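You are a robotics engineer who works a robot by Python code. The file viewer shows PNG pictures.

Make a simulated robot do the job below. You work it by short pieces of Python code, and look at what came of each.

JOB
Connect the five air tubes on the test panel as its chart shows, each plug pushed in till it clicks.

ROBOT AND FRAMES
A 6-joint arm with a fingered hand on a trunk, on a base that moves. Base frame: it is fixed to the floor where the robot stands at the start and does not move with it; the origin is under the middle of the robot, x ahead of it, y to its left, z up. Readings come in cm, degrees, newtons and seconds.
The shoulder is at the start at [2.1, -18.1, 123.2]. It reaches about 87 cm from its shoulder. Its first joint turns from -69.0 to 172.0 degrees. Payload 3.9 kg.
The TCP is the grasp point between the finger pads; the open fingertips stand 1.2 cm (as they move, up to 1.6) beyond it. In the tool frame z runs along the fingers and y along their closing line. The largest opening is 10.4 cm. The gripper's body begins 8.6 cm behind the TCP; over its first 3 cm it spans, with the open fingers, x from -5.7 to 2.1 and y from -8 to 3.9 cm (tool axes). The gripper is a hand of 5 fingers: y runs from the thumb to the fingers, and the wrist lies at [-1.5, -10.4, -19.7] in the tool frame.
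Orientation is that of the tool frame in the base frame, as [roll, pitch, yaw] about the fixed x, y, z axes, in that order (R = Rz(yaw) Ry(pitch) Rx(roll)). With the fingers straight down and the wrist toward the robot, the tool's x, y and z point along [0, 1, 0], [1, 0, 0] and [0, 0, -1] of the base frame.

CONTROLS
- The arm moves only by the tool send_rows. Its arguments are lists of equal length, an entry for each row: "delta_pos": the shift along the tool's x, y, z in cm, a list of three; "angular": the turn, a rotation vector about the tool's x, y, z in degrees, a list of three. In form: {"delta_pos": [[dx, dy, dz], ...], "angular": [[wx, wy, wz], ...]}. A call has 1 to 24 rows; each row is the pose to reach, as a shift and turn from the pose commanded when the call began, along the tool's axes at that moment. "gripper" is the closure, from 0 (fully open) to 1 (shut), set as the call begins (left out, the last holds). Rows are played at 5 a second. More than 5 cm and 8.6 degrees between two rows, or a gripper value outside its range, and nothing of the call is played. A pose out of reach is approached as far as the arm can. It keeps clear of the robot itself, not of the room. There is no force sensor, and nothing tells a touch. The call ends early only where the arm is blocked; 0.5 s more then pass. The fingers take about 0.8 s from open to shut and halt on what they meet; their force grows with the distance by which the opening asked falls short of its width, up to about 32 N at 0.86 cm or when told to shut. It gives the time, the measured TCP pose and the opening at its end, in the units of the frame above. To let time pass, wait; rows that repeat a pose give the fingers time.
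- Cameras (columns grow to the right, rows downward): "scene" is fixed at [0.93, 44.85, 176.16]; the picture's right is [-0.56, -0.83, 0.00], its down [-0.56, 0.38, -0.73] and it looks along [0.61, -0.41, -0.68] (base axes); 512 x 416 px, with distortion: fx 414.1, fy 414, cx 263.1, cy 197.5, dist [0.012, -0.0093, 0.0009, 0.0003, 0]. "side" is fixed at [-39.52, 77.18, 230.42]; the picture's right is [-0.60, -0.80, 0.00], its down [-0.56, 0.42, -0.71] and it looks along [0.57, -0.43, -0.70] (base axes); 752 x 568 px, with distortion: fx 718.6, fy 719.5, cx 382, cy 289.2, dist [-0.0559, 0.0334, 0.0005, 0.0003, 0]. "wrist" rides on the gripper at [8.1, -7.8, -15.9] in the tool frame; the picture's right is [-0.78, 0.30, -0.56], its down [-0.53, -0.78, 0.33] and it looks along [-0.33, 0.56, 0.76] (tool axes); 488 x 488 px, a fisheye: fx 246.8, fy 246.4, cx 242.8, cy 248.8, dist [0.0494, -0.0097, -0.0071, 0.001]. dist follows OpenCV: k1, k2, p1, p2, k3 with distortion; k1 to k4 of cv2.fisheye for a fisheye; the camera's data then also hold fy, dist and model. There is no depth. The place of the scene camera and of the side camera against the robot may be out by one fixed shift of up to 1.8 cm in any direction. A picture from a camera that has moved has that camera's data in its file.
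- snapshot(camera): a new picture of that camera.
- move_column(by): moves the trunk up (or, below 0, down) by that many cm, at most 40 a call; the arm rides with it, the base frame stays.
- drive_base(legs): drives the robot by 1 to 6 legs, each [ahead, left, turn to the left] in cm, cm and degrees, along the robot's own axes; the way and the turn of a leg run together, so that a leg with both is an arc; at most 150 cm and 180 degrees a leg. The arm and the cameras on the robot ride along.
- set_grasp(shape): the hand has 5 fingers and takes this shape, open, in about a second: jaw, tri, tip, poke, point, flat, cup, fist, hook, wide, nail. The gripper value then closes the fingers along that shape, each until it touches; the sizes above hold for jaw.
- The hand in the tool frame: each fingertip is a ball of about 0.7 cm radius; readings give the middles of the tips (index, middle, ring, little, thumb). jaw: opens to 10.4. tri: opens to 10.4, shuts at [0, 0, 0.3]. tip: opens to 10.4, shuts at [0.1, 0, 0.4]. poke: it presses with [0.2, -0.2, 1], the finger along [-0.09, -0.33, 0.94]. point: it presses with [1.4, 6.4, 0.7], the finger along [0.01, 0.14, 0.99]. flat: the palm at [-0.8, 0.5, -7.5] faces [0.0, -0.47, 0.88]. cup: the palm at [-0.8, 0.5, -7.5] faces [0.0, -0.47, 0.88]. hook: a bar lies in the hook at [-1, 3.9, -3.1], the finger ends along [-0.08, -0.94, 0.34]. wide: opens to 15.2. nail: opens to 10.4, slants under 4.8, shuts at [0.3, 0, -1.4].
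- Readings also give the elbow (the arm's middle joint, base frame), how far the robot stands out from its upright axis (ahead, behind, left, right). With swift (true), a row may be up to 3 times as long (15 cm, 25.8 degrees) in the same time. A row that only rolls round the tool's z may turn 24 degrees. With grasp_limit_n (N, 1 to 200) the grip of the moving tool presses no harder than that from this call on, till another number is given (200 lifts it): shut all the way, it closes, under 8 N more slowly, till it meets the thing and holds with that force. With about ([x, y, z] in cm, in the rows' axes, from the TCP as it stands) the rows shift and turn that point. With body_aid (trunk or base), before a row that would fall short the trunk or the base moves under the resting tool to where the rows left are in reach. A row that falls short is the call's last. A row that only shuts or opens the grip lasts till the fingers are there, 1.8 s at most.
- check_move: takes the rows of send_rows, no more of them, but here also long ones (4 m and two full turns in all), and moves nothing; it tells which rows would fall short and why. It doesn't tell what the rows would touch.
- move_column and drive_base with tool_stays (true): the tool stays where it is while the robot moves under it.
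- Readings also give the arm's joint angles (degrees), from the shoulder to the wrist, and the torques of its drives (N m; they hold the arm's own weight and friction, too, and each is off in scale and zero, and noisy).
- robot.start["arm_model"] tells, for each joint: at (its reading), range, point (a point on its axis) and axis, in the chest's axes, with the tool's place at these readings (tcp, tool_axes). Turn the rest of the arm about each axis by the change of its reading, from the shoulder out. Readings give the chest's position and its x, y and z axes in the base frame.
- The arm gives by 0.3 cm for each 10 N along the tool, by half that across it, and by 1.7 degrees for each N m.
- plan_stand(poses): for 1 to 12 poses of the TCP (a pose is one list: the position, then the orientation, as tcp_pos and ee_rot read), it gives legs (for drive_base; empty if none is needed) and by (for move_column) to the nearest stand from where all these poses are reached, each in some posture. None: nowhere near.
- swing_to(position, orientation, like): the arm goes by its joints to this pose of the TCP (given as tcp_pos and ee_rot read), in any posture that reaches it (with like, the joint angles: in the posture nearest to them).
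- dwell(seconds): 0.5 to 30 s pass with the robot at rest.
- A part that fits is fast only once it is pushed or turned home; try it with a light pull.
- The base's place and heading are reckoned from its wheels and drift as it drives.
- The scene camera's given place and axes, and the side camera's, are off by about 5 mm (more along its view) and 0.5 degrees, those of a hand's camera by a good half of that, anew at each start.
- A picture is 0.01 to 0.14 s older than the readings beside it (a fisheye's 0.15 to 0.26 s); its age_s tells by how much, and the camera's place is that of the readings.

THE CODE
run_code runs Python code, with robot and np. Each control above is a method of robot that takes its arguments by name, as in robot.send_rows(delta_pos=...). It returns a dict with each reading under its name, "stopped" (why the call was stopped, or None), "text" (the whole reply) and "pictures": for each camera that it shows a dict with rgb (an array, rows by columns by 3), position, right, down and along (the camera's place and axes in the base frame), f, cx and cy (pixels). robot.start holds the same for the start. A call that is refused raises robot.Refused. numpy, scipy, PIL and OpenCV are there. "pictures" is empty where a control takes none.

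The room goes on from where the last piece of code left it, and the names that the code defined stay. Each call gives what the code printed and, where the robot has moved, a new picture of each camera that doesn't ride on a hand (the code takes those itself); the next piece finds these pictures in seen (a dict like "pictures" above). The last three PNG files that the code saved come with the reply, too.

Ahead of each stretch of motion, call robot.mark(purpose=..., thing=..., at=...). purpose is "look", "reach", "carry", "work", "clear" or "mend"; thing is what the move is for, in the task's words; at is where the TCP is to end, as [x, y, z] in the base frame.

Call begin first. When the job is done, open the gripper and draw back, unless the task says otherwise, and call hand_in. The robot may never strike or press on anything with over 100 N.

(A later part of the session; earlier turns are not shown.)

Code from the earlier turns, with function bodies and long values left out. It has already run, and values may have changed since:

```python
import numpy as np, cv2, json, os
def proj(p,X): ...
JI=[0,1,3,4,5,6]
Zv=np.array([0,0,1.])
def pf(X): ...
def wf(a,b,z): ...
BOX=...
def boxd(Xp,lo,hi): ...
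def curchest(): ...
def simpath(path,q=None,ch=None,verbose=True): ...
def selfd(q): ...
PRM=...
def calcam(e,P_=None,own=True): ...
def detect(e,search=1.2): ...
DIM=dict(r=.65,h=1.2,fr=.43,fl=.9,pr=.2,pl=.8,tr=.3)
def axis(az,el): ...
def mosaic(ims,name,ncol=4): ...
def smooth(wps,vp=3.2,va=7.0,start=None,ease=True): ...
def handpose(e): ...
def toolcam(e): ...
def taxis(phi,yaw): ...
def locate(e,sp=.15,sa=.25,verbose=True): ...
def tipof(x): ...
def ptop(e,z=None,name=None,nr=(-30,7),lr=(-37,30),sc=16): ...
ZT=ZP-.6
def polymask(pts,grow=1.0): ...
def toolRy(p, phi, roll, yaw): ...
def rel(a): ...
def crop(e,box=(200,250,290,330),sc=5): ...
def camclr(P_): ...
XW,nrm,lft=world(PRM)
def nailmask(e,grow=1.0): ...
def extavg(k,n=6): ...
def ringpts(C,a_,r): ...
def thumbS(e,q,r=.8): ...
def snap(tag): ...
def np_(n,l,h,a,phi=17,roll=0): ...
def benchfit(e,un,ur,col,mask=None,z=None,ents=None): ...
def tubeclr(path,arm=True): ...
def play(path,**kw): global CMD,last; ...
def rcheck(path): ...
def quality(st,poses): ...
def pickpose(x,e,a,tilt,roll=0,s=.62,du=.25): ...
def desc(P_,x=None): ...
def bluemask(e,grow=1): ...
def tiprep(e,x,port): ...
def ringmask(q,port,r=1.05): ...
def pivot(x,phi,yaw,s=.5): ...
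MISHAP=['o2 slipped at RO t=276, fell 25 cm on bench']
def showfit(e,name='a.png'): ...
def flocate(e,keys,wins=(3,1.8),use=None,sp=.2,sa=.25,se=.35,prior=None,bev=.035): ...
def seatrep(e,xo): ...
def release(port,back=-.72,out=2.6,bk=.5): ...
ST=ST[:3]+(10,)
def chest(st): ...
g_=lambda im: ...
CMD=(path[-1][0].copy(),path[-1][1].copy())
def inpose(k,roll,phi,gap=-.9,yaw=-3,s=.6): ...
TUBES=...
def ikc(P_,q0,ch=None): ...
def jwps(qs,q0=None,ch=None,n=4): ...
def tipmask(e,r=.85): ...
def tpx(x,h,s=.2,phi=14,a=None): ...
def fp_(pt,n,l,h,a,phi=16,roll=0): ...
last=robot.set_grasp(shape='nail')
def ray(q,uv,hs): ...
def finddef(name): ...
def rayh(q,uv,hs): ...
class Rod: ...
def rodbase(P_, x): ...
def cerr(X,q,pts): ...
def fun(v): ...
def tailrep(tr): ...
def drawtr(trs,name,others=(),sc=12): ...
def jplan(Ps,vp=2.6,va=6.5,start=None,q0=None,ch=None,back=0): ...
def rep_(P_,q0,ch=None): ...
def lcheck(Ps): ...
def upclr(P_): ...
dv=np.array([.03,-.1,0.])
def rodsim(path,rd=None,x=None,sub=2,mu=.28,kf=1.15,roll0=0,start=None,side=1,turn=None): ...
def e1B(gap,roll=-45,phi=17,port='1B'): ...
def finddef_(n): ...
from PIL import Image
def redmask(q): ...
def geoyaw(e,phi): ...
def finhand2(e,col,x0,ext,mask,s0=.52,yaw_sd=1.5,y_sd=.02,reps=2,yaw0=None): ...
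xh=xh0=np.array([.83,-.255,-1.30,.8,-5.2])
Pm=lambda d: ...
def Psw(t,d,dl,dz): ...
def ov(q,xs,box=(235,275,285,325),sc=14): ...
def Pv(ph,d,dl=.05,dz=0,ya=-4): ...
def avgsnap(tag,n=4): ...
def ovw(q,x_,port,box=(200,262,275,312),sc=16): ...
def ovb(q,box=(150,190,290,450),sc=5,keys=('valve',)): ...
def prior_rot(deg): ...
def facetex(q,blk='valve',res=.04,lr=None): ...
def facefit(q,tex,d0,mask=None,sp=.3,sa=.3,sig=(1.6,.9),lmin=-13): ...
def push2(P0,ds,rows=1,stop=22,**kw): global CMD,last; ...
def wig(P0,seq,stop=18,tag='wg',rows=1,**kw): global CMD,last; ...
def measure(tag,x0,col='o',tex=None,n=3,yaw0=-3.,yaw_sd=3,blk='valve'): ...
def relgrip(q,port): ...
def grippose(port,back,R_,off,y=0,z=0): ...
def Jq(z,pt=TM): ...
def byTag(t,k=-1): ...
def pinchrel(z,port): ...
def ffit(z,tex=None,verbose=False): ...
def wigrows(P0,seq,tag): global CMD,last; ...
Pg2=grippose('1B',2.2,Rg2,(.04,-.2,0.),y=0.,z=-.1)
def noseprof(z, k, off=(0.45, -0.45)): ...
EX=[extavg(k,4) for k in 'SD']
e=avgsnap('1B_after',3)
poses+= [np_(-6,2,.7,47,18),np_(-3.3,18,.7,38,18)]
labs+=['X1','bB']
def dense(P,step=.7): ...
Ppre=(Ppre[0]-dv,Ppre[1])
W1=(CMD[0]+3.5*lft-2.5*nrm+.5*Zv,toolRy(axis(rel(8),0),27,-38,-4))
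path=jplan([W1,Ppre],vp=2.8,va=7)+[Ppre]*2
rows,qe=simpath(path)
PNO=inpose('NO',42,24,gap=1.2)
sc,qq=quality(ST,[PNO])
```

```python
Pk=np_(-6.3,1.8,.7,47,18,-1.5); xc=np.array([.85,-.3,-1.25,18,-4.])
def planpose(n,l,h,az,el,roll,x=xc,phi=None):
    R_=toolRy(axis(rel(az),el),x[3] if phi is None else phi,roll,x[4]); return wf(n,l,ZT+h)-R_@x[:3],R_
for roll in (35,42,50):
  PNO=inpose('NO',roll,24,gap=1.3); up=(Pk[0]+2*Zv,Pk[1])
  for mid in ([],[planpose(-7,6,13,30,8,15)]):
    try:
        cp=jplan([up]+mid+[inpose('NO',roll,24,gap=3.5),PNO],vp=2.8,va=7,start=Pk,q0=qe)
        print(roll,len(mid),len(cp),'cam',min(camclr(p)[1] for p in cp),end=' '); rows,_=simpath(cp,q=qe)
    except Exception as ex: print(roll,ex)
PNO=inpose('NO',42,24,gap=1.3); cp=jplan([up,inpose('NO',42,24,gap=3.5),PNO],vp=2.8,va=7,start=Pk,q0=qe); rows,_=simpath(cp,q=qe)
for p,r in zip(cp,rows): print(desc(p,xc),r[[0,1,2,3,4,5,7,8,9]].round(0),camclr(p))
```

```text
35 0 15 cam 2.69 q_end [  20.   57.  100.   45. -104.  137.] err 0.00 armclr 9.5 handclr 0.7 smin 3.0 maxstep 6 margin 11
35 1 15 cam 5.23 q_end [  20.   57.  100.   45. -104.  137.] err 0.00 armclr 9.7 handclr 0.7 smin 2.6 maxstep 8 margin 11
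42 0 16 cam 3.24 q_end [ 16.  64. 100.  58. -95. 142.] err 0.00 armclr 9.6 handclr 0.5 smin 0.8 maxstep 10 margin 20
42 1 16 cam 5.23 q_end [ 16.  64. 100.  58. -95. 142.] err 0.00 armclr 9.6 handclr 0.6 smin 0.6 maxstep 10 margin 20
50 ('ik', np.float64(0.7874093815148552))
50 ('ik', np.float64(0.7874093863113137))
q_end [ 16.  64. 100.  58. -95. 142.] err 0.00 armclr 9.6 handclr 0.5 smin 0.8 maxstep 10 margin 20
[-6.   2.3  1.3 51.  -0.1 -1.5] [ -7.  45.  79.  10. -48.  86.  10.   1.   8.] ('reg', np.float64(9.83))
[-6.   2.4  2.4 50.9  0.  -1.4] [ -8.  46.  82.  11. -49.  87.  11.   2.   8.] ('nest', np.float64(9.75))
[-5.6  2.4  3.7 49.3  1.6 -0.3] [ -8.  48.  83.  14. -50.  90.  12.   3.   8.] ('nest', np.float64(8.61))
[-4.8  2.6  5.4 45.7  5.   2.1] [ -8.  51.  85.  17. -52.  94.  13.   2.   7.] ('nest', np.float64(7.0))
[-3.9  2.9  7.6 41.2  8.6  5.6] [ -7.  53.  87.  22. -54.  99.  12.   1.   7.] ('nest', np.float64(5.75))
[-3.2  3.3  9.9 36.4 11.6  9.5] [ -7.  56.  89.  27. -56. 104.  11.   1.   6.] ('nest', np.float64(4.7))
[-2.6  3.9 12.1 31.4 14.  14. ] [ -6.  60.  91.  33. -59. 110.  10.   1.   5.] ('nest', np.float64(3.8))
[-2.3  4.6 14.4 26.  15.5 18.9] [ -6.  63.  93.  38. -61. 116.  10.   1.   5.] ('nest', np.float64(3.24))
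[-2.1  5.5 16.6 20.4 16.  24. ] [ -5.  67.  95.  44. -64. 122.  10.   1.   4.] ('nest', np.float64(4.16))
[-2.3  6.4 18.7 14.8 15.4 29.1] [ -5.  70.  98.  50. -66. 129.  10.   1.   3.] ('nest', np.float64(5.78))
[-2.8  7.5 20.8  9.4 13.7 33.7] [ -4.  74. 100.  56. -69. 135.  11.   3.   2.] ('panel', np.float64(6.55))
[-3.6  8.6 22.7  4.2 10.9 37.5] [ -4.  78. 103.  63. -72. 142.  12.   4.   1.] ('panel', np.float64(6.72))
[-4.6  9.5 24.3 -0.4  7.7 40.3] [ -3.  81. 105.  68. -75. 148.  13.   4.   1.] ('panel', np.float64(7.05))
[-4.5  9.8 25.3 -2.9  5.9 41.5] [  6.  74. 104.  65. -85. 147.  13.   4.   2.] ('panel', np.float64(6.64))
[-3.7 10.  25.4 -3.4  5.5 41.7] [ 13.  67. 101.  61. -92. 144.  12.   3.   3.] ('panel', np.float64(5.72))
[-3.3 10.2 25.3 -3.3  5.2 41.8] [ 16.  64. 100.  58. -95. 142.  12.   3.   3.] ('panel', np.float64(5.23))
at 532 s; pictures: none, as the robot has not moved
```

```python
for dz in (10,13,15,18):
    ch=chest(ST[:3]+(dz,)); print('dz',dz,ch[0].round(1),curchest()[0].round(1))
    qk,_=ikc(Pk,qe,ch); print(' pick',rep_(Pk,qe,ch))
    for k,roll,ph in (('NO',35,24),('NO',42,24),('NO',50,24),('NC',35,24),('NC',45,24),('1A',-45,25),('1A',-38,25),('P',-35,25),('OUT',15,25)):
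        PE=inpose(k,roll,ph,gap=1.2)
        try:
            sc,qq=quality(ST[:3]+(dz,),[PE]); w=jwps([ikc(up,qk,ch)[0],qq[0]],q0=qk,ch=ch,n=6); cp=smooth(w,2.8,7,start=Pk); rows,qn=simpath(cp+[inpose(k,roll,ph,gap=-1.2)],q=qk,ch=ch,verbose=False)
            print('  ',k,roll,'q',qq[0].round(0),'qual %.0f'%sc[0],'smin path %.1f end %.1f margin %.0f armclr %.1f err %.2f'%(rows[:,9].min(),rows[-1,9],rows[:,11].min(),rows[:,7].min(),rows[:,6].max()),'cam %.1f'%min(camclr(p)[1] for p in cp),'self %.1f'%selfd(qq[0])[0])
        except Exception as ex: print('  ',k,roll,ex)
```

```text
dz 10 [ -9.1  42.8 133.5] [ -9.2  43.1 133.5]
 pick ([-6.0, 44.0, 0.0, 79.0, 9.0, -47.0, 86.0], 0.0, 7.7, 11.9, 9.84)
   NO 35 q [  21.   56.    0.  100.   45. -104.  138.] qual 11 smin path 4.2 end 5.2 margin 9 armclr 8.2 err 0.00 cam 1.7 self 15.5
   NO 42 q [ 16.  64.   0. 100.  58. -95. 142.] qual 14 smin path 3.5 end 4.7 margin 14 armclr 8.2 err 0.00 cam 1.6 self 15.7
   NO 50 q [  9.  73.   0.  99.  72. -82. 145.] qual 10 smin path 2.6 end 4.3 margin 23 armclr 8.2 err 0.00 cam 1.9 self 15.8
   NC 35 q [  1.  81.   0.  94.  68. -80. 139.] qual -50 smin path 0.9 end 3.3 margin 22 armclr 8.5 err 0.00 cam 2.1 self 15.6
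   NC 45 q [ 17.  69.   0.  90.  65. -89. 135.] qual -50 smin path 2.7 end 2.7 margin 26 armclr 7.2 err 0.00 cam 1.1 self 15.4
   1A -45 q [ 18.  30.   0.  49. -60. -79. 127.] qual 17 smin path 5.5 end 5.5 margin 36 armclr 4.3 err 0.00 cam 1.5 self 15.0
   1A -38 q [ 16.  31.   0.  55. -51. -79. 124.] qual 26 smin path 6.3 end 6.3 margin 36 armclr 5.4 err 0.00 cam 2.4 self 14.8
   P -35 q [ 18.  27.   0.  59. -52. -83. 122.] qual 30 smin path 6.9 end 6.9 margin 32 armclr 5.4 err 0.00 cam 1.7 self 14.6
   OUT 15 q [ 24.  19.   0.  82. -13. -99. 122.] qual 16 smin path 7.7 end 9.6 margin 16 armclr 8.5 err 0.00 cam 3.1 self 14.6
dz 13 [ -9.3  42.6 136.6] [ -9.2  43.1 133.5]
 pick ([-3.0, 39.0, 0.0, 71.0, 6.0, -43.0, 84.0], 0.0, 7.2, 11.7, 9.84)
   NO 35 q [  18.   53.    0.   98.   42. -101.  136.] qual 14 smin path 4.7 end 5.6 margin 12 armclr 8.3 err 0.00 cam 1.5 self 15.5
   NO 42 q [ 14.  60.   0.  98.  54. -93. 140.] qual 17 smin path 4.2 end 5.2 margin 18 armclr 8.3 err 0.00 cam 1.7 self 15.7
   NO 50 q [  9.  67.   0.  97.  67. -82. 142.] qual 14 smin path 3.5 end 4.8 margin 25 armclr 8.4 err 0.00 cam 2.1 self 15.7
   NC 35 q [  1.  76.   0.  93.  63. -80. 137.] qual 7 smin path 1.8 end 3.9 margin 24 armclr 8.9 err 0.00 cam 2.4 self 15.5
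   NC 45 q [ -7.  86.   0.  90.  82. -66. 136.] qual -50 smin path 0.6 end 3.4 margin 31 armclr 9.2 err 0.00 cam 2.6 self 15.4
   1A -45 q [ 21.  28.   0.  39. -64. -75. 134.] qual 18 smin path 3.8 end 3.8 margin 24 armclr 4.6 err 0.00 cam 1.5 self 15.3
   1A -38 q [ 19.  29.   0.  46. -55. -75. 130.] qual 26 smin path 5.0 end 5.0 margin 33 armclr 5.2 err 0.00 cam 2.4 self 15.1
   P -35 q [ 20.  25.   0.  51. -55. -79. 127.] qual 28 smin path 5.8 end 5.8 margin 36 armclr 5.3 err 0.00 cam 1.7 self 15.0
   OUT 15 q [ 23.  17.   0.  78. -14. -93. 123.] qual 22 smin path 7.3 end 9.5 margin 22 armclr 8.5 err 0.00 cam 3.2 self 14.7
dz 15 [ -9.5  42.4 138.6] [ -9.2  43.1 133.5]
 pick ([-0.0, 37.0, 0.0, 66.0, 4.0, -39.0, 82.0], 0.0, 6.7, 11.5, 9.84)
   NO 35 q [ 17.  51.   0.  96.  39. -99. 135.] qual 16 smin path 5.2 end 6.0 margin 15 armclr 8.4 err 0.00 cam 1.6 self 15.4
   NO 42 q [ 14.  57.   0.  96.  51. -92. 139.] qual 19 smin path 4.7 end 5.6 margin 20 armclr 8.4 err 0.00 cam 1.8 self 15.6
   NO 50 q [  9.  64.   0.  95.  64. -82. 141.] qual 16 smin path 4.1 end 5.2 margin 26 armclr 8.5 err 0.00 cam 2.1 self 15.7
   NC 35 q [  4.  71.   0.  91.  58. -82. 135.] qual 11 smin path 2.7 end 4.3 margin 26 armclr 9.0 err 0.00 cam 2.4 self 15.4
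   NC 45 q [ -4.  79.   0.  88.  76. -69. 134.] qual 7 smin path 1.7 end 3.8 margin 32 armclr 9.4 err 0.00 cam 2.7 self 15.4
   1A -45 q [ 24.  27.   0.  30. -67. -73. 139.] qual 18 smin path 1.7 end 1.7 margin 9 armclr 4.7 err 0.00 cam 1.5 self 15.6
   1A -38 q [ 21.  28.   0.  39. -57. -73. 134.] qual 22 smin path 3.8 end 3.8 margin 24 armclr 5.1 err 0.00 cam 2.4 self 15.3
   P -35 q [ 22.  24.   0.  44. -57. -77. 131.] qual 25 smin path 4.8 end 4.8 margin 31 armclr 5.1 err 0.00 cam 1.7 self 15.2
   OUT 15 q [ 23.  17.   0.  74. -14. -90. 124.] qual 25 smin path 6.8 end 9.3 margin 25 armclr 8.5 err 0.00 cam 3.2 self 14.8
dz 18 [ -9.8  42.2 141.7] [ -9.2  43.1 133.5]
 pick ([5.0, 33.0, 0.0, 56.0, 0.0, -33.0, 81.0], 0.0, 5.8, 11.4, 9.84)
   NO 35 q [ 17.  48.   0.  93.  35. -96. 133.] qual 19 smin path 5.9 end 6.5 margin 19 armclr 8.4 err 0.00 cam 1.6 self 15.3
   NO 42 q [ 13.  53.   0.  93.  47. -90. 136.] qual 22 smin path 5.5 end 6.2 margin 23 armclr 8.5 err 0.00 cam 1.8 self 15.5
   NO 50 q [ 10.  59.   0.  92.  59. -82. 138.] qual 20 smin path 5.0 end 5.8 margin 29 armclr 8.6 err 0.00 cam 2.2 self 15.5
   NC 35 q [  6.  64.   0.  88.  52. -82. 132.] qual 15 smin path 3.9 end 4.9 margin 28 armclr 9.1 err 0.00 cam 2.4 self 15.2
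   NC 45 q [  2.  70.   0.  85.  68. -73. 131.] qual 13 smin path 3.2 end 4.4 margin 34 armclr 9.4 err 0.00 cam 2.6 self 15.2
   1A -45 q [ 35.  25.   0.   5. -77. -68. 154.] qual 3 smin path 0.3 end 0.3 margin -1 armclr 3.9 err 6.82 cam 1.5 self 16.2
   1A -38 q [ 27.  26.   0.  25. -63. -68. 143.] qual 15 smin path 0.3 end 0.3 margin -1 armclr 1.6 err 10.40 cam 2.4 self 15.7
   P -35 q [ 26.  22.   0.  32. -61. -73. 138.] qual 19 smin path 2.1 end 2.1 margin 12 armclr 4.9 err 0.00 cam 1.7 self 15.6
   OUT 15 q [ 24.  16.   0.  68. -16. -84. 126.] qual 25 smin path 5.9 end 8.7 margin 31 armclr 8.4 err 0.00 cam 3.3 self 14.9
at 532 s; pictures: none, as the robot has not moved
```

```python
robot.mark(purpose='reach',thing='other orange plug (for NEST OPEN)',at=list(map(float,Pk[0])))
play(path)
e=avgsnap('X1pre',3); EX=[extavg(k,3) for k in 'SD']
Image.fromarray(e['rgb']).resize((976,976),Image.LANCZOS).save('w.png'); Image.fromarray(g_(crop(e,(170,250,330,410),6))).save('z1.png')
print(proj(calcam(e),[wf(-5.9,2.2,ZT+.63)]))
```

```text
t 535.5 stop None tcp [59.8  16.6  88.62] err(n,l,z) [ 0.08 -0.1   0.29] rot err [ 0.13 -0.   -0.25] gap 2.58 tips [0.22, 2.0, -1.4] [0.29, -2.03, -1.53]
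   q [-10.0, 49.0, 0.0, 85.8, 11.9, -51.3, 90.2] tq [6.51, 13.52, 0.85, 4.15, -1.21, 0.25, 0.1]
[[229.7 300.3]]
at 535 s; pictures: scene, side, w.png, z1.png
```

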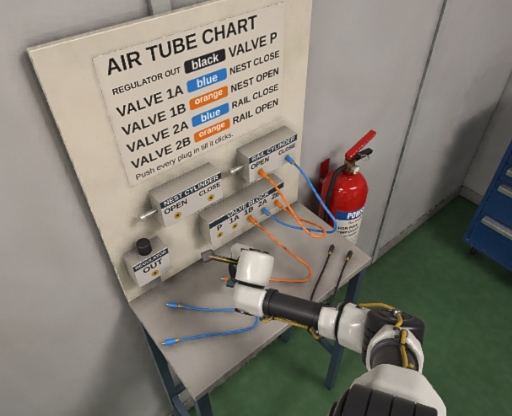

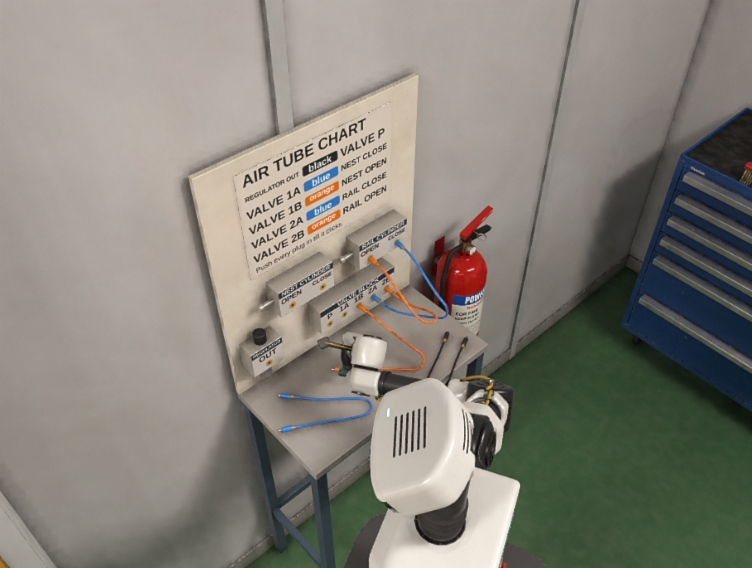

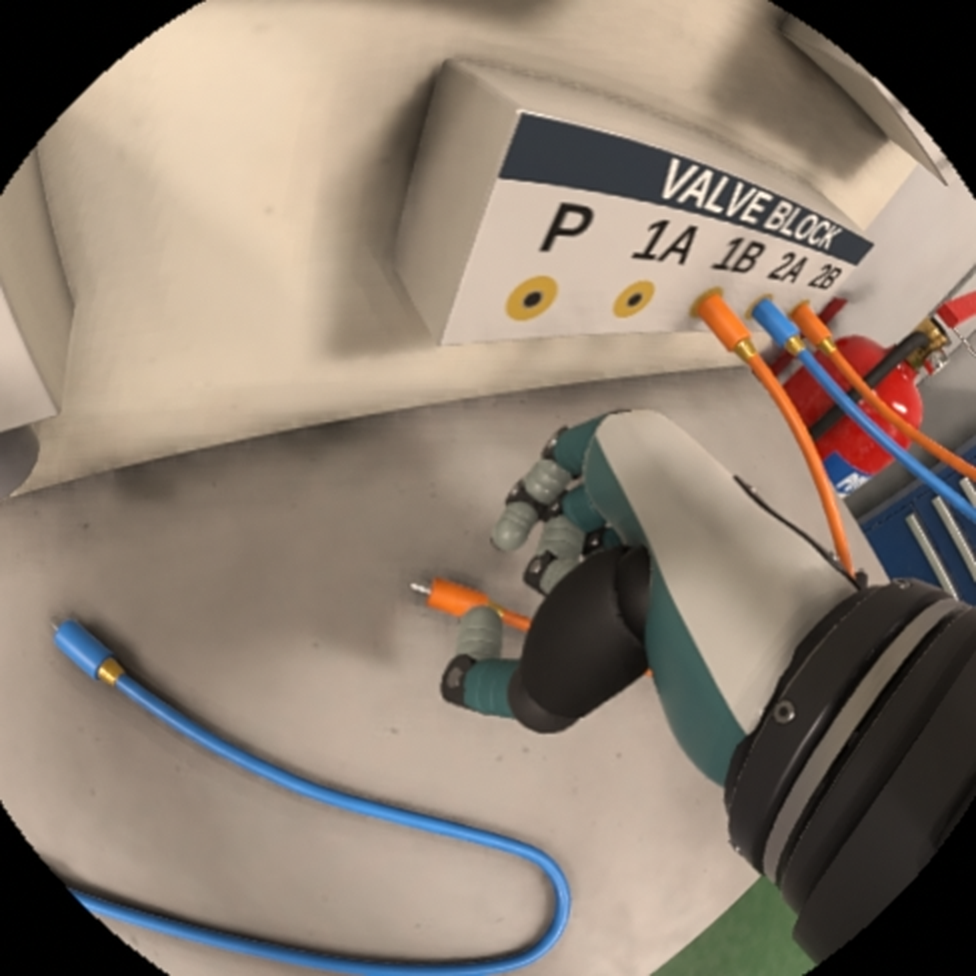

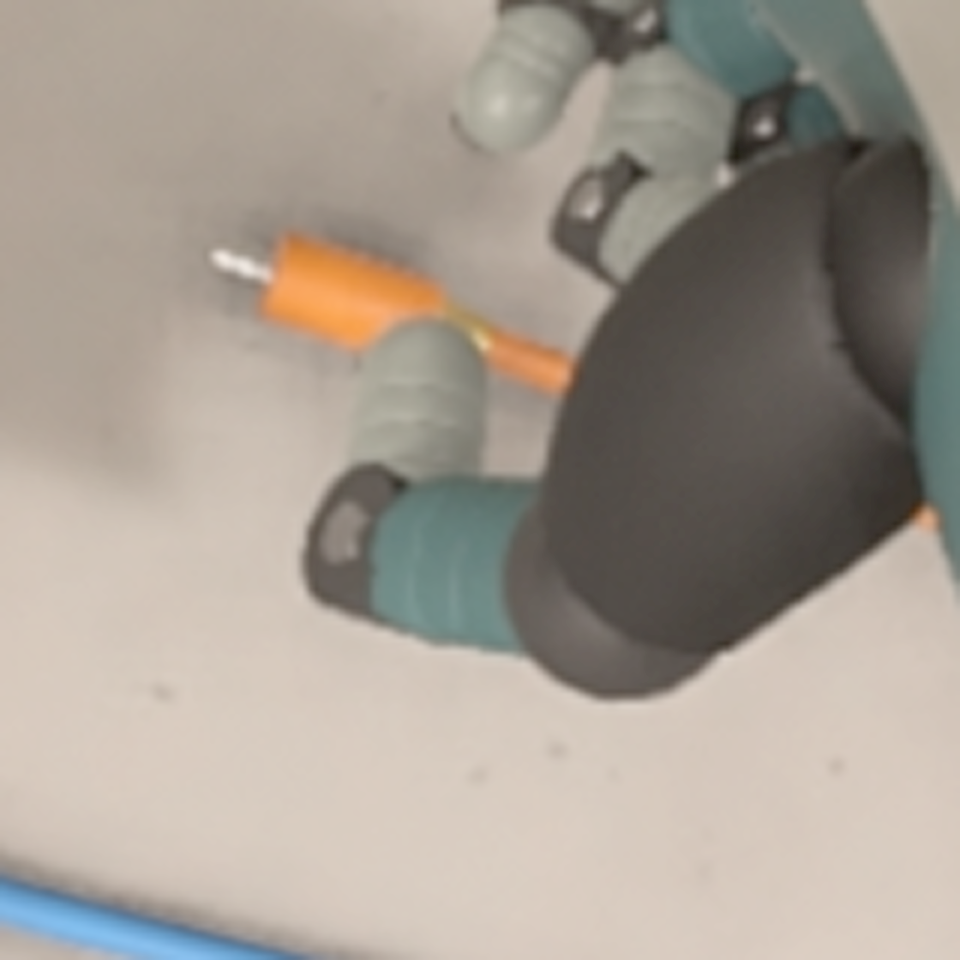

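```python
import linecache
def cellwith(s,k=-1):
    out=[]
    for fn,v in linecache.cache.items():
        if fn.startswith('code') and len(v)>2 and s in ''.join(v[2]): out.append((int(fn[4:]) if fn[4:].isdigit() else 0,''.join(v[2])))
    out.sort(); return [o for o in out if 'def cellwith' not in o[1]][k][1]
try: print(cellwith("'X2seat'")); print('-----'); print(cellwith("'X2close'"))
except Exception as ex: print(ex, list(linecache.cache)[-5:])
detect(e); locate(e); flocate(e,['valve'],prior=PRM[f"p{e['i']}"])
mk=polymask([(170+x/6,250+y/6) for x,y in [(350,380),(385,330),(430,310),(470,325),(492,370),(490,480),(345,470)]],1.0)
xo,ims=benchfit(e,(170+272/6,250+277/6),(170+440/6,250+330/6),'o',mask=mk); mosaic(ims,'z1.png')
```

```text
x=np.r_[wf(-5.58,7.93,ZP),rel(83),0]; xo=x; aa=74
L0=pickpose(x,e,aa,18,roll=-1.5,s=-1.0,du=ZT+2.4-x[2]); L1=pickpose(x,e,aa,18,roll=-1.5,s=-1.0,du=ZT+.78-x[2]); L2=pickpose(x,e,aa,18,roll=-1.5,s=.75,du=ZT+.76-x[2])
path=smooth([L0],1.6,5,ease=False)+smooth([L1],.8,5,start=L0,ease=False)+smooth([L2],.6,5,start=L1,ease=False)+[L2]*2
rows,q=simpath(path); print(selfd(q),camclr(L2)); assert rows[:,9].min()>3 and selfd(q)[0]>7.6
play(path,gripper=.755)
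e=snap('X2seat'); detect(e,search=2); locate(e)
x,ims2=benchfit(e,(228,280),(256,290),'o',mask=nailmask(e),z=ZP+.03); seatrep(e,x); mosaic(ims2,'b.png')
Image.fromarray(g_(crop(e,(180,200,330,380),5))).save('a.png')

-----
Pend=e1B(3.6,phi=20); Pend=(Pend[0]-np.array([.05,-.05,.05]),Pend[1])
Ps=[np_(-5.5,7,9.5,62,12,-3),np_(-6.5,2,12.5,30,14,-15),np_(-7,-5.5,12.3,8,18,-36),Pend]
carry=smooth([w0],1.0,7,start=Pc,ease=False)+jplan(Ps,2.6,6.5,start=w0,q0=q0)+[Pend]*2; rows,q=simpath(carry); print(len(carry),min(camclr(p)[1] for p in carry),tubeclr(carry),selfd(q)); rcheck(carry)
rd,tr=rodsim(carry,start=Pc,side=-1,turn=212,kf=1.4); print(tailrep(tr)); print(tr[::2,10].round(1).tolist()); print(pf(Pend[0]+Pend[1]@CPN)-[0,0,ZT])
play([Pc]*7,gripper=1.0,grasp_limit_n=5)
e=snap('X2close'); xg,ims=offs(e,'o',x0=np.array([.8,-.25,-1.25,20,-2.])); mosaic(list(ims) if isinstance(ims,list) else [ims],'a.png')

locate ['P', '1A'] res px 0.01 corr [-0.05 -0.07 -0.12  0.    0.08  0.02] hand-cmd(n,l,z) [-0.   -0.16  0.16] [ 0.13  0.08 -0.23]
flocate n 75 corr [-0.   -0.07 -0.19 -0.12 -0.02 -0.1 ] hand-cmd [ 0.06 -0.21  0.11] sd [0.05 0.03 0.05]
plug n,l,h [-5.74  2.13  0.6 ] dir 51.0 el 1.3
at 535 s; pictures: z1.png
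```

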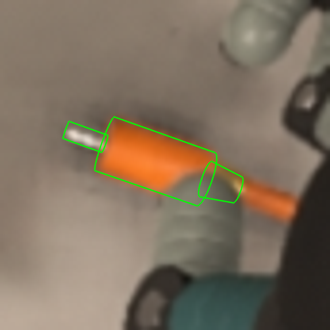

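```python
tq0=np.array(last['joint torques']); ePre=e
Ps_=pickpose(xo,e,47.5,18,roll=-1.5,s=.78,du=ZT+.56-xo[2])
path=smooth([Ps_],1.0,5,ease=False)+[Ps_]*2; simpath(path)
play(path,gripper=.755)
e=avgsnap('X1seat',2); detect(e); locate(e); flocate(e,['valve'],prior=PRM[f"p{e['i']}"])
cam=calcam(e); a_=axis(xo[3],0); un,ur=proj(cam,[xo[:3]+1.2*a_,xo[:3]-1.2*a_])
x2,ims=benchfit(e,un,ur,'o',mask=nailmask(e)); seatrep(e,x2)
Image.fromarray(np.hstack([cv2.resize(ims[0],(600,600)),g_(crop(e,(190,230,290,330),6))])).save('z1.png')
```

```text
q_end [ -6.  44.  78.  10. -46.  85.] err 0.00 armclr 8.8 handclr -0.3 smin 7.5 maxstep 3 margin 58
t 536.8 stop None tcp [59.62 16.48 85.38] err(n,l,z) [-0.05 -0.12  0.32] rot err [ 0.3  -0.15  0.  ] gap 2.58 tips [0.22, 2.0, -1.4] [0.29, -2.03, -1.53]
   q [-7.4, 44.6, 0.0, 79.7, 9.8, -46.7, 86.2] tq [5.56, 12.43, 0.84, 3.76, -0.87, 0.1, 0.01]
locate ['P', '1A'] res px 0.01 corr [ 0.09 -0.04  0.    0.01 -0.02  0.08] hand-cmd(n,l,z) [ 0.05 -0.16  0.32] [ 0.31 -0.17  0.09]
flocate n 68 corr [ 0.14 -0.02 -0.05 -0.07 -0.12 -0.08] hand-cmd [ 0.11 -0.19  0.29] sd [0.06 0.03 0.05]
plug n,l,h [-5.71  2.18  0.6 ] dir 50.0 el 0.5
tips h [0.68 0.72] F 2.1 plug ahead 0.84 left 0.08 up -0.10 yaw diff -2.2
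at 537 s; pictures: scene, side, z1.png
```

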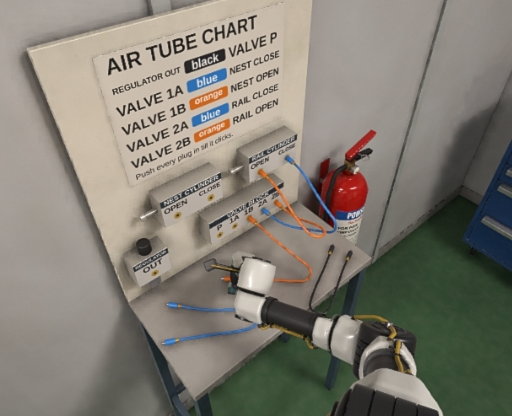

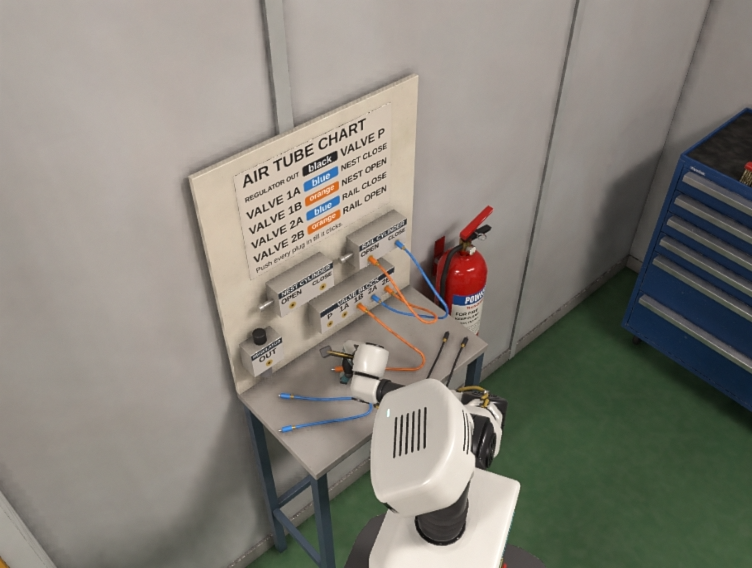

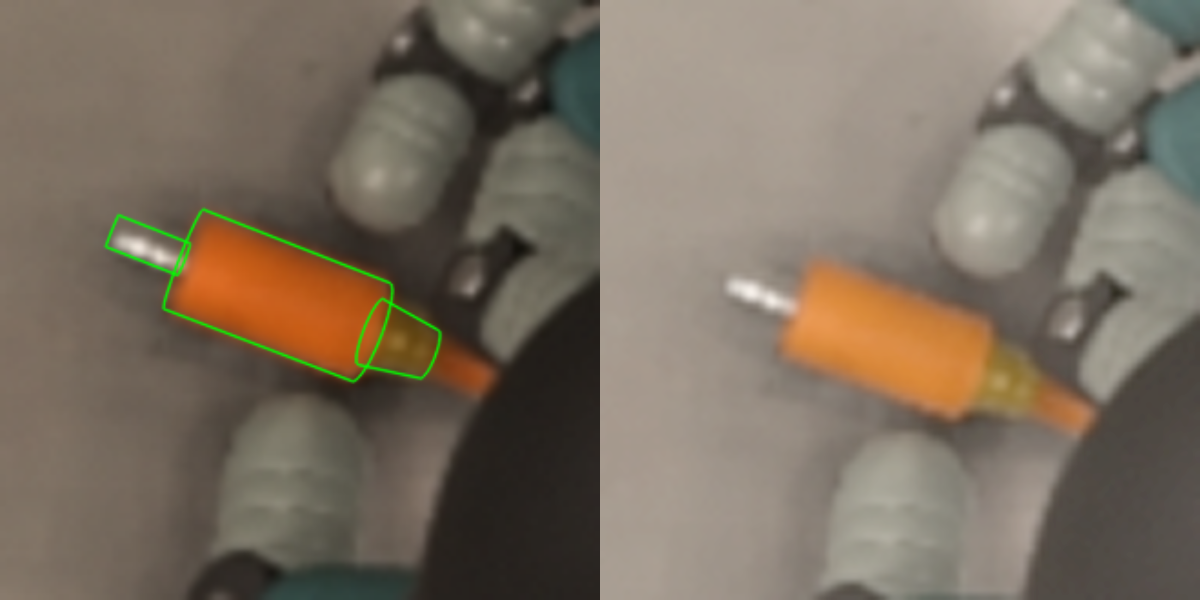

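```python
Pc=(Ps_[0]-.1*Zv,Ps_[1]); w0=(Pc[0]+2.0*Zv,Pc[1]); q0,_=ikc(w0,last['joint angles'])
def plugclr(P_,x=None):
    x=xc if x is None else x; a=taxis(*x[3:5]); X=pf(P_[0]+np.array([x[:3]+s*a for s in (2.1,1.2,0)])@P_[1].T); r=np.array([.2,.63,.63])
    return min((round(float((boxd(X,*b)-r).min()),1),k) for k,b in BOX.items() if k!='table')
xc=np.array([.95,-.3,-1.22,18,-4.]); ROLL=40
def portcmd(k,roll,phi,gap,x,off=(.05,-.2,.05),yaw=None):
    xx=pivot(x,phi,x[4] if yaw is None else yaw,s=.65); R_=toolRy(nrm,phi,roll,xx[4]); return XW[k]-gap*nrm-R_@tipof(xx)-(off[0]*nrm+off[1]*lft+off[2]*Zv),R_
PNO=portcmd('NO',ROLL,24,1.3,xc)
for mid in ([],[planpose(-6,5,12,32,6,12)],[planpose(-6,6,14,27,4,16)],[planpose(-5.5,7,17,20,6,22)]):
    carry=smooth([w0],1.0,7,start=Pc,ease=False)+jplan(mid+[PNO],2.8,7,start=w0,q0=q0)+[PNO]*2
    rows,qn=simpath(carry); print(len(carry),'cam',min(camclr(p)[1] for p in carry),'plug',[plugclr(p)[0] for p in carry])
play([Pc]*7,gripper=1.0,grasp_limit_n=5)
e=snap('X1close'); xg=finhand2(e,'o',xc,[],nailmask(e),yaw_sd=1,yaw0=-4); showfit(e,'z1.png')
```

```text
q_end [  19.   60.  100.   53. -100.  141.] err 0.00 armclr 8.2 handclr 0.5 smin 3.9 maxstep 6 margin 15
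17 cam 1.47 plug [9.0, 8.2, 7.7, 6.3, 4.4, 2.9, 2.5, 2.9, 3.4, 3.9, 4.0, 1.9, 0.3, 0.8, 1.0, 1.0, 1.0]
q_end [  19.   60.  100.   53. -100.  141.] err 0.00 armclr 9.7 handclr 0.6 smin 3.9 maxstep 6 margin 15
17 cam 3.68 plug [9.0, 8.2, 7.6, 6.1, 4.5, 4.1, 4.5, 4.5, 4.4, 4.6, 4.2, 2.2, 1.0, 1.0, 1.0, 1.0, 1.0]
q_end [  19.   60.  100.   53. -100.  141.] err 0.00 armclr 9.7 handclr 0.6 smin 3.9 maxstep 6 margin 15
17 cam 3.63 plug [9.0, 8.2, 7.6, 6.1, 4.3, 3.8, 4.3, 4.9, 5.1, 5.2, 4.3, 2.4, 1.2, 1.1, 1.0, 1.0, 1.0]
q_end [  19.   60.  100.   53. -100.  141.] err 0.00 armclr 9.7 handclr 0.6 smin 3.5 maxstep 6 margin 15
17 cam 3.39 plug [9.0, 8.2, 7.6, 6.0, 4.1, 3.1, 3.4, 4.0, 4.8, 5.4, 4.0, 2.3, 1.3, 1.1, 1.0, 1.0, 1.0]
t 538.7 stop None tcp [59.57 16.5  85.22] err(n,l,z) [-0.1  -0.09  0.26] rot err [ 0.3  -0.15 -0.1 ] gap 0.84 tips [0.39, 0.98, -1.38] [0.32, -1.37, -1.58]
   q [-7.4, 44.6, 0.0, 79.6, 9.7, -46.6, 86.3] tq [5.31, 13.03, 0.48, 4.06, -0.88, 0.05, 0.06]
X1close C [ 1.08 -0.27 -1.02] phi 18.3 yaw -3.8 (prior -4.0) s 0.84 off 0.21 rms 1.26 tip [ 3.07 -0.42 -0.36]
at 539 s; pictures: scene, side, z1.png
```

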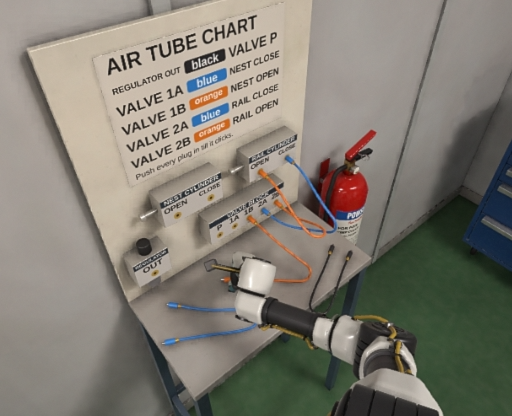

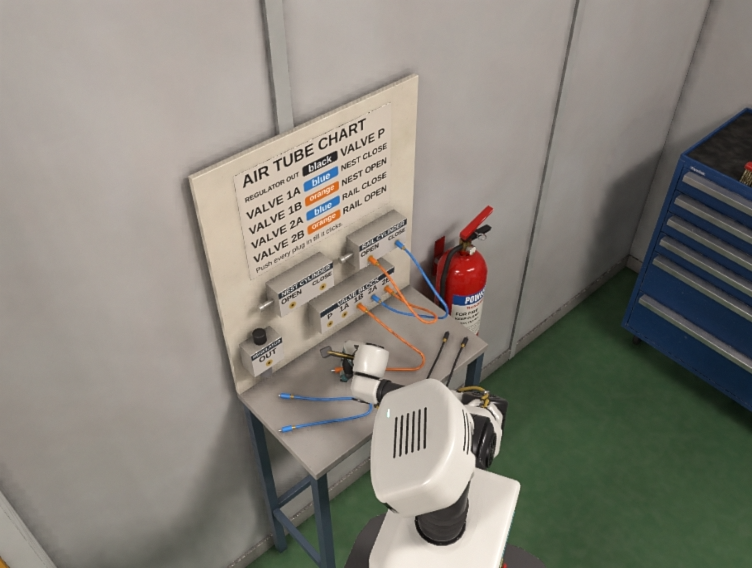

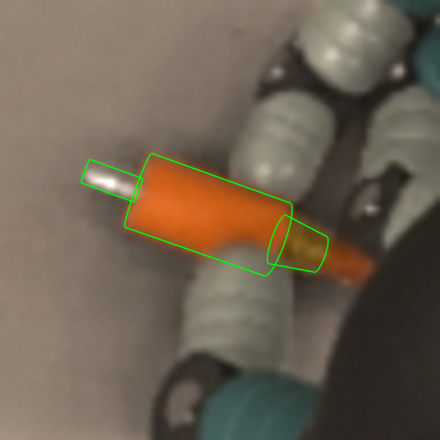

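```python
play([Pc]*3,gripper=1.0,grasp_limit_n=5)
e=avgsnap('X1close2',2); detect(e); locate(e); flocate(e,['valve'],prior=PRM[f"p{e['i']}"]); xg=finhand2(e,'o',xc,[],nailmask(e),yaw_sd=1,yaw0=-4); showfit(e,'z1.png')
hp_,hR=handpose(e); print('plug h',(hp_+hR@xg[:3])[2]-ZT); seatrep(e,np.r_[hp_+hR@xg[:3],xo[3],0])
z=byTag('X2close'); print(z['tips'][[0,4]]); finhand2(z,'o',xc,[],nailmask(z),yaw_sd=1,yaw0=-5);
```

```text
t 539.4 stop None tcp [59.56 16.53 85.22] err(n,l,z) [-0.11 -0.06  0.26] rot err [ 0.24 -0.23 -0.03] gap 0.8 tips [0.39, 0.98, -1.38] [0.32, -1.37, -1.58]
   q [-7.5, 44.6, 0.0, 79.6, 9.6, -46.6, 86.4] tq [5.18, 12.86, 0.66, 3.83, -1.01, 0.01, 0.07]
locate ['P', '1A'] res px 0.01 corr [ 0.07 -0.12  0.05  0.01 -0.04  0.03] hand-cmd(n,l,z) [-0.03 -0.18  0.31] [ 0.25 -0.27  0.  ]
flocate n 67 corr [ 0.11 -0.11  0.02 -0.05 -0.09 -0.06] hand-cmd [ 0.   -0.21  0.3 ] sd [0.06 0.03 0.05]
X1close2 C [ 1.08 -0.27 -1.04] phi 17.9 yaw -4.0 (prior -4.0) s 0.83 off 0.19 rms 1.12 tip [ 3.08 -0.42 -0.4 ]
plug h 0.4611889319575937
tips h [0.6 0.7] F 2.7 plug ahead 0.83 left 0.02 up -0.19 yaw diff -3.3
[[ 0.31  1.05 -1.32]
 [ 0.31 -1.28 -1.48]]
X2close C [ 0.71 -0.19 -1.06] phi 22.9 yaw -5.1 (prior -5.0) s 0.50 off 0.16 rms 1.16 tip [ 2.63 -0.38 -0.24]
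at 539 s; pictures: scene, side, z1.png
```

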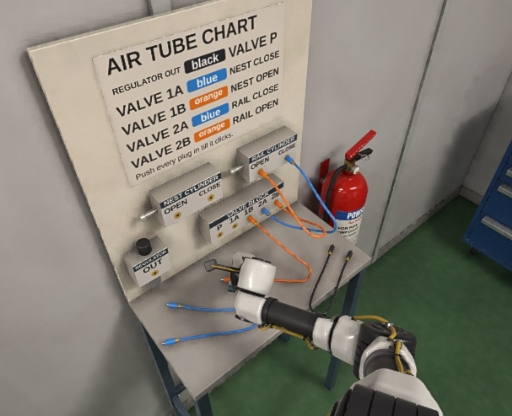

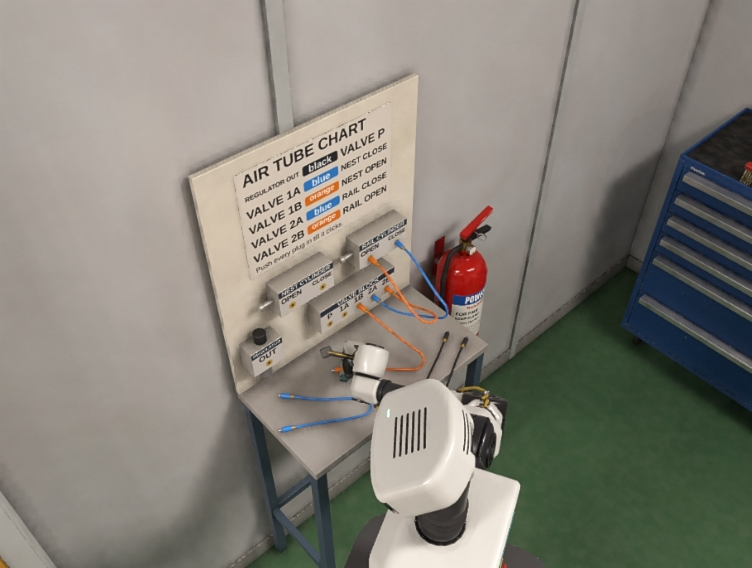

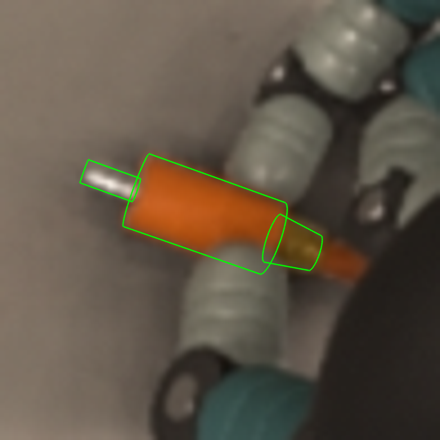

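```python
xc=np.array([1.03,-.33,-1.17,18,-4.]); port='NO'
PNO=portcmd('NO',ROLL,24,1.3,xc,off=(.05,-.1,.05))
carry=smooth([w0],1.0,7,start=Pc,ease=False)+jplan([planpose(-6,6,14,27,4,16),PNO],2.8,7,start=w0,q0=q0)+[PNO]*3
rows,qn=simpath(carry); assert rows[:,9].min()>3 and min(plugclr(p)[0] for p in carry)>.8; rcheck(carry)
robot.mark(purpose='carry',thing='orange plug to port NEST OPEN',at=list(map(float,PNO[0])))
play(carry,gripper=1.0,grasp_limit_n=20)
e=snap('NO_pre'); Image.fromarray(e['rgb']).resize((976,976),Image.LANCZOS).save('w.png')
```

```text
q_end [ 18.  61. 100.  54. -99. 142.] err 0.00 armclr 9.7 handclr 0.6 smin 3.8 maxstep 6 margin 16
check: every row is in reach | fingertips at the last pose, as now bent (base frame): [[60.9, 24.3, 110.7], [58.2, 23.0, 114.1], [56.5, 23.1, 114.4], [55.2, 23.0, 114.5], [60.7, 26.0, 112.3]]
t 543.7 stop None tcp [ 61.08  25.94 110.2 ] err(n,l,z) [ 0.12 -0.11  0.13] rot err [ 0.   -0.03  0.02] gap 0.58 tips [0.31, 0.92, -1.31] [0.17, -1.29, -1.64]
   q [17.1, 62.1, 0.0, 101.0, 55.0, -98.7, 142.5] tq [10.67, 13.75, 0.87, 3.3, -1.04, 0.11, 0.14]
at 544 s; pictures: scene, side, w.png
```

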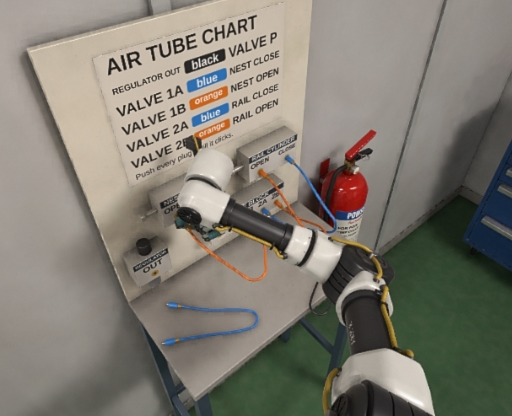

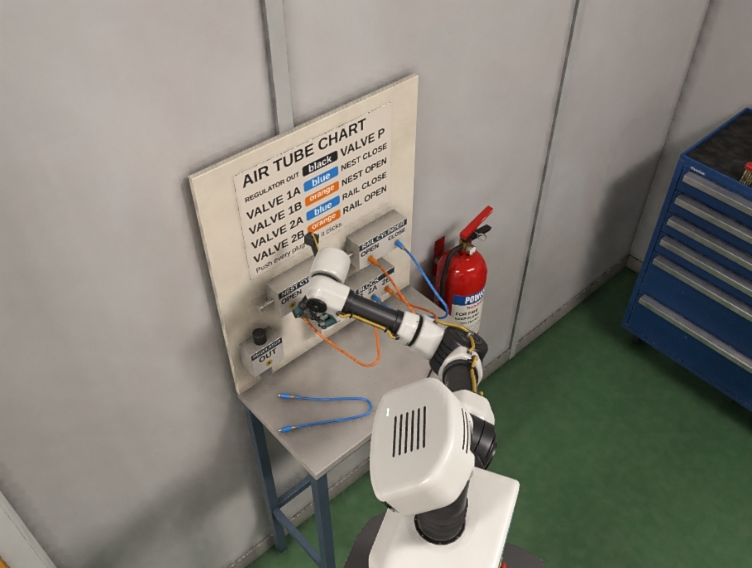

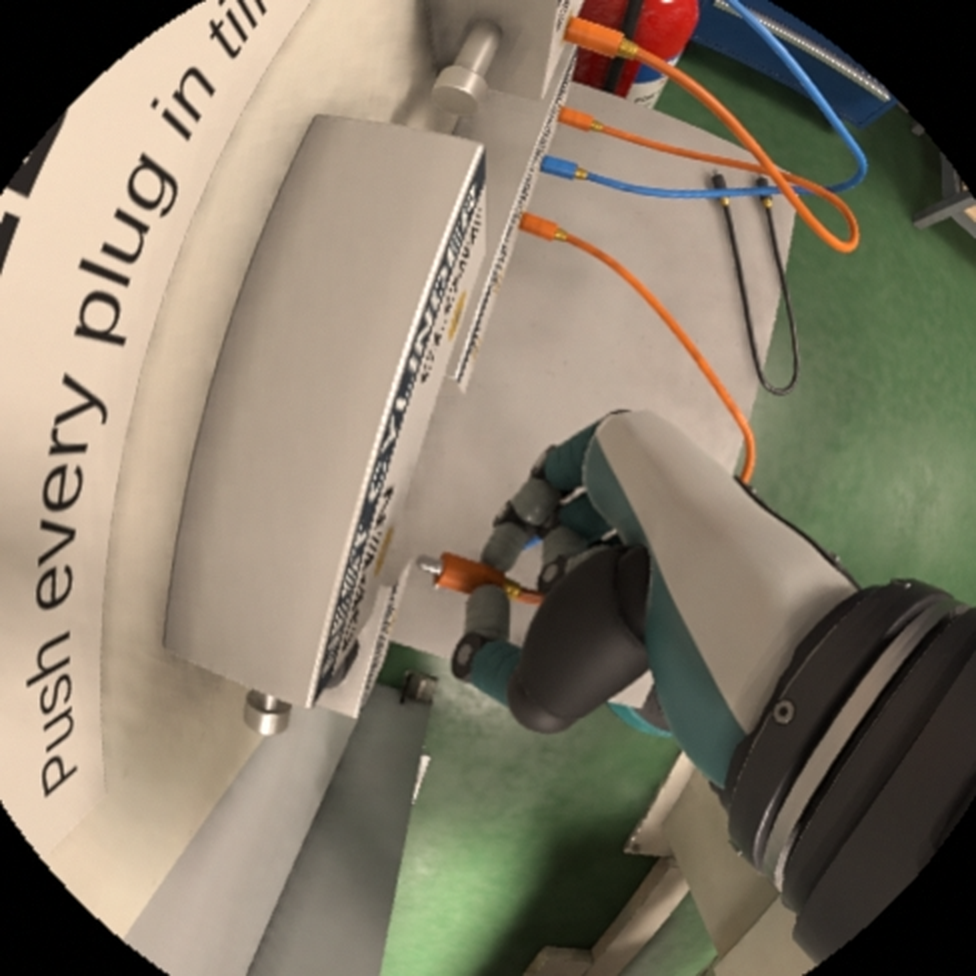

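```python
e0=e
e=avgsnap('NO_a',3); print(detect(e).keys()); locate(e); flocate(e,['nest','valve','rail'],prior=PRM[f"p{e['i']}"])
EX=[extavg('D',6)]
for q_ in EX: q_['mask']=thumbS(e,q_,.9)|ringmask(q_,port)
mo=nailmask(e)|bluemask(e,0)
xa=finhand2(e0,'o',xc,[],nailmask(e0),yaw_sd=1.5,yaw0=-5)
xa=finhand2(e,'o',xa,[],mo,yaw_sd=1.5,yaw0=-5); tiprep(e,xa,port); outs=[v.show(C,a,DIM,500) for v,C,a in e['views']]
xb=finhand2(e,'o',xa,EX,mo,yaw_sd=4,yaw0=-5,y_sd=.08); tiprep(e,xb,port); outs+=[v.show(C,a,DIM,500) for v,C,a in e['views']]
mosaic(outs,'z1.png')
def ovw2(q,x_,port,box=(180,255,280,315),sc=12,ks=None):
    im=g_(crop(q,box,sc)).copy(); cam=calcam(q); P2=lambda X_,c=cam:((proj(c,X_)-box[:2]+.5)*sc).astype(np.int32)
    for k in ks or (port,):
        for r in (.3,.9): cv2.polylines(im,[P2(ringpts(XW[k],nrm,r))],True,(0,255,0),1,cv2.LINE_AA)
    cv2.polylines(im,[P2(np.array([XW[port],XW[port]-3.5*nrm]))],False,(0,255,0),1,cv2.LINE_AA)
    a=taxis(*x_[3:5]); u=P2(np.array([x_[:3]+s*a for s in (2.1,1.2,-1.2,-1.97)]),toolcam(q)); cv2.polylines(im,[u],False,(255,0,255),1,cv2.LINE_AA)
    for p in u: cv2.circle(im,tuple(map(int,p)),3,(255,0,255),-1)
    return im
Image.fromarray(ovw2(e,xb,port)).save('z2.png')
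```

```text
dict_keys([])
locate [] res px None corr [0. 0. 0. 0. 0. 0.] hand-cmd(n,l,z) [ 0.12 -0.11  0.13] [ 0.   -0.03  0.02]
flocate n 105 corr [-0.05  0.07 -0.16 -0.41 -0.14  0.2 ] hand-cmd [ 0.08 -0.18 -0.08] sd [0.03 0.05 0.03]
NO_pre C [ 1.04 -0.31 -0.92] phi 12.9 yaw -6.9 (prior -5.0) s 0.91 off 0.36 rms 1.22 tip [ 3.07 -0.56 -0.45]
NO_a C [ 1.05 -0.33 -0.74] phi 17.2 yaw -7.0 (prior -5.0) s 1.00 off 0.46 rms 1.13 tip [ 3.04 -0.58 -0.12]
tip-port [-1.1   0.05 -0.11] dir left -1.7 up 7.3 deg
NO_a C [ 0.99 -0.26 -0.6 ] phi 14.9 yaw -8.0 (prior -5.0) s 0.95 off 0.64 rms 1.10 tip [ 3.   -0.55 -0.07]
tip-port [-1.12  0.07 -0.18] dir left -2.4 up 9.7 deg
at 545 s; pictures: z1.png, z2.png
```

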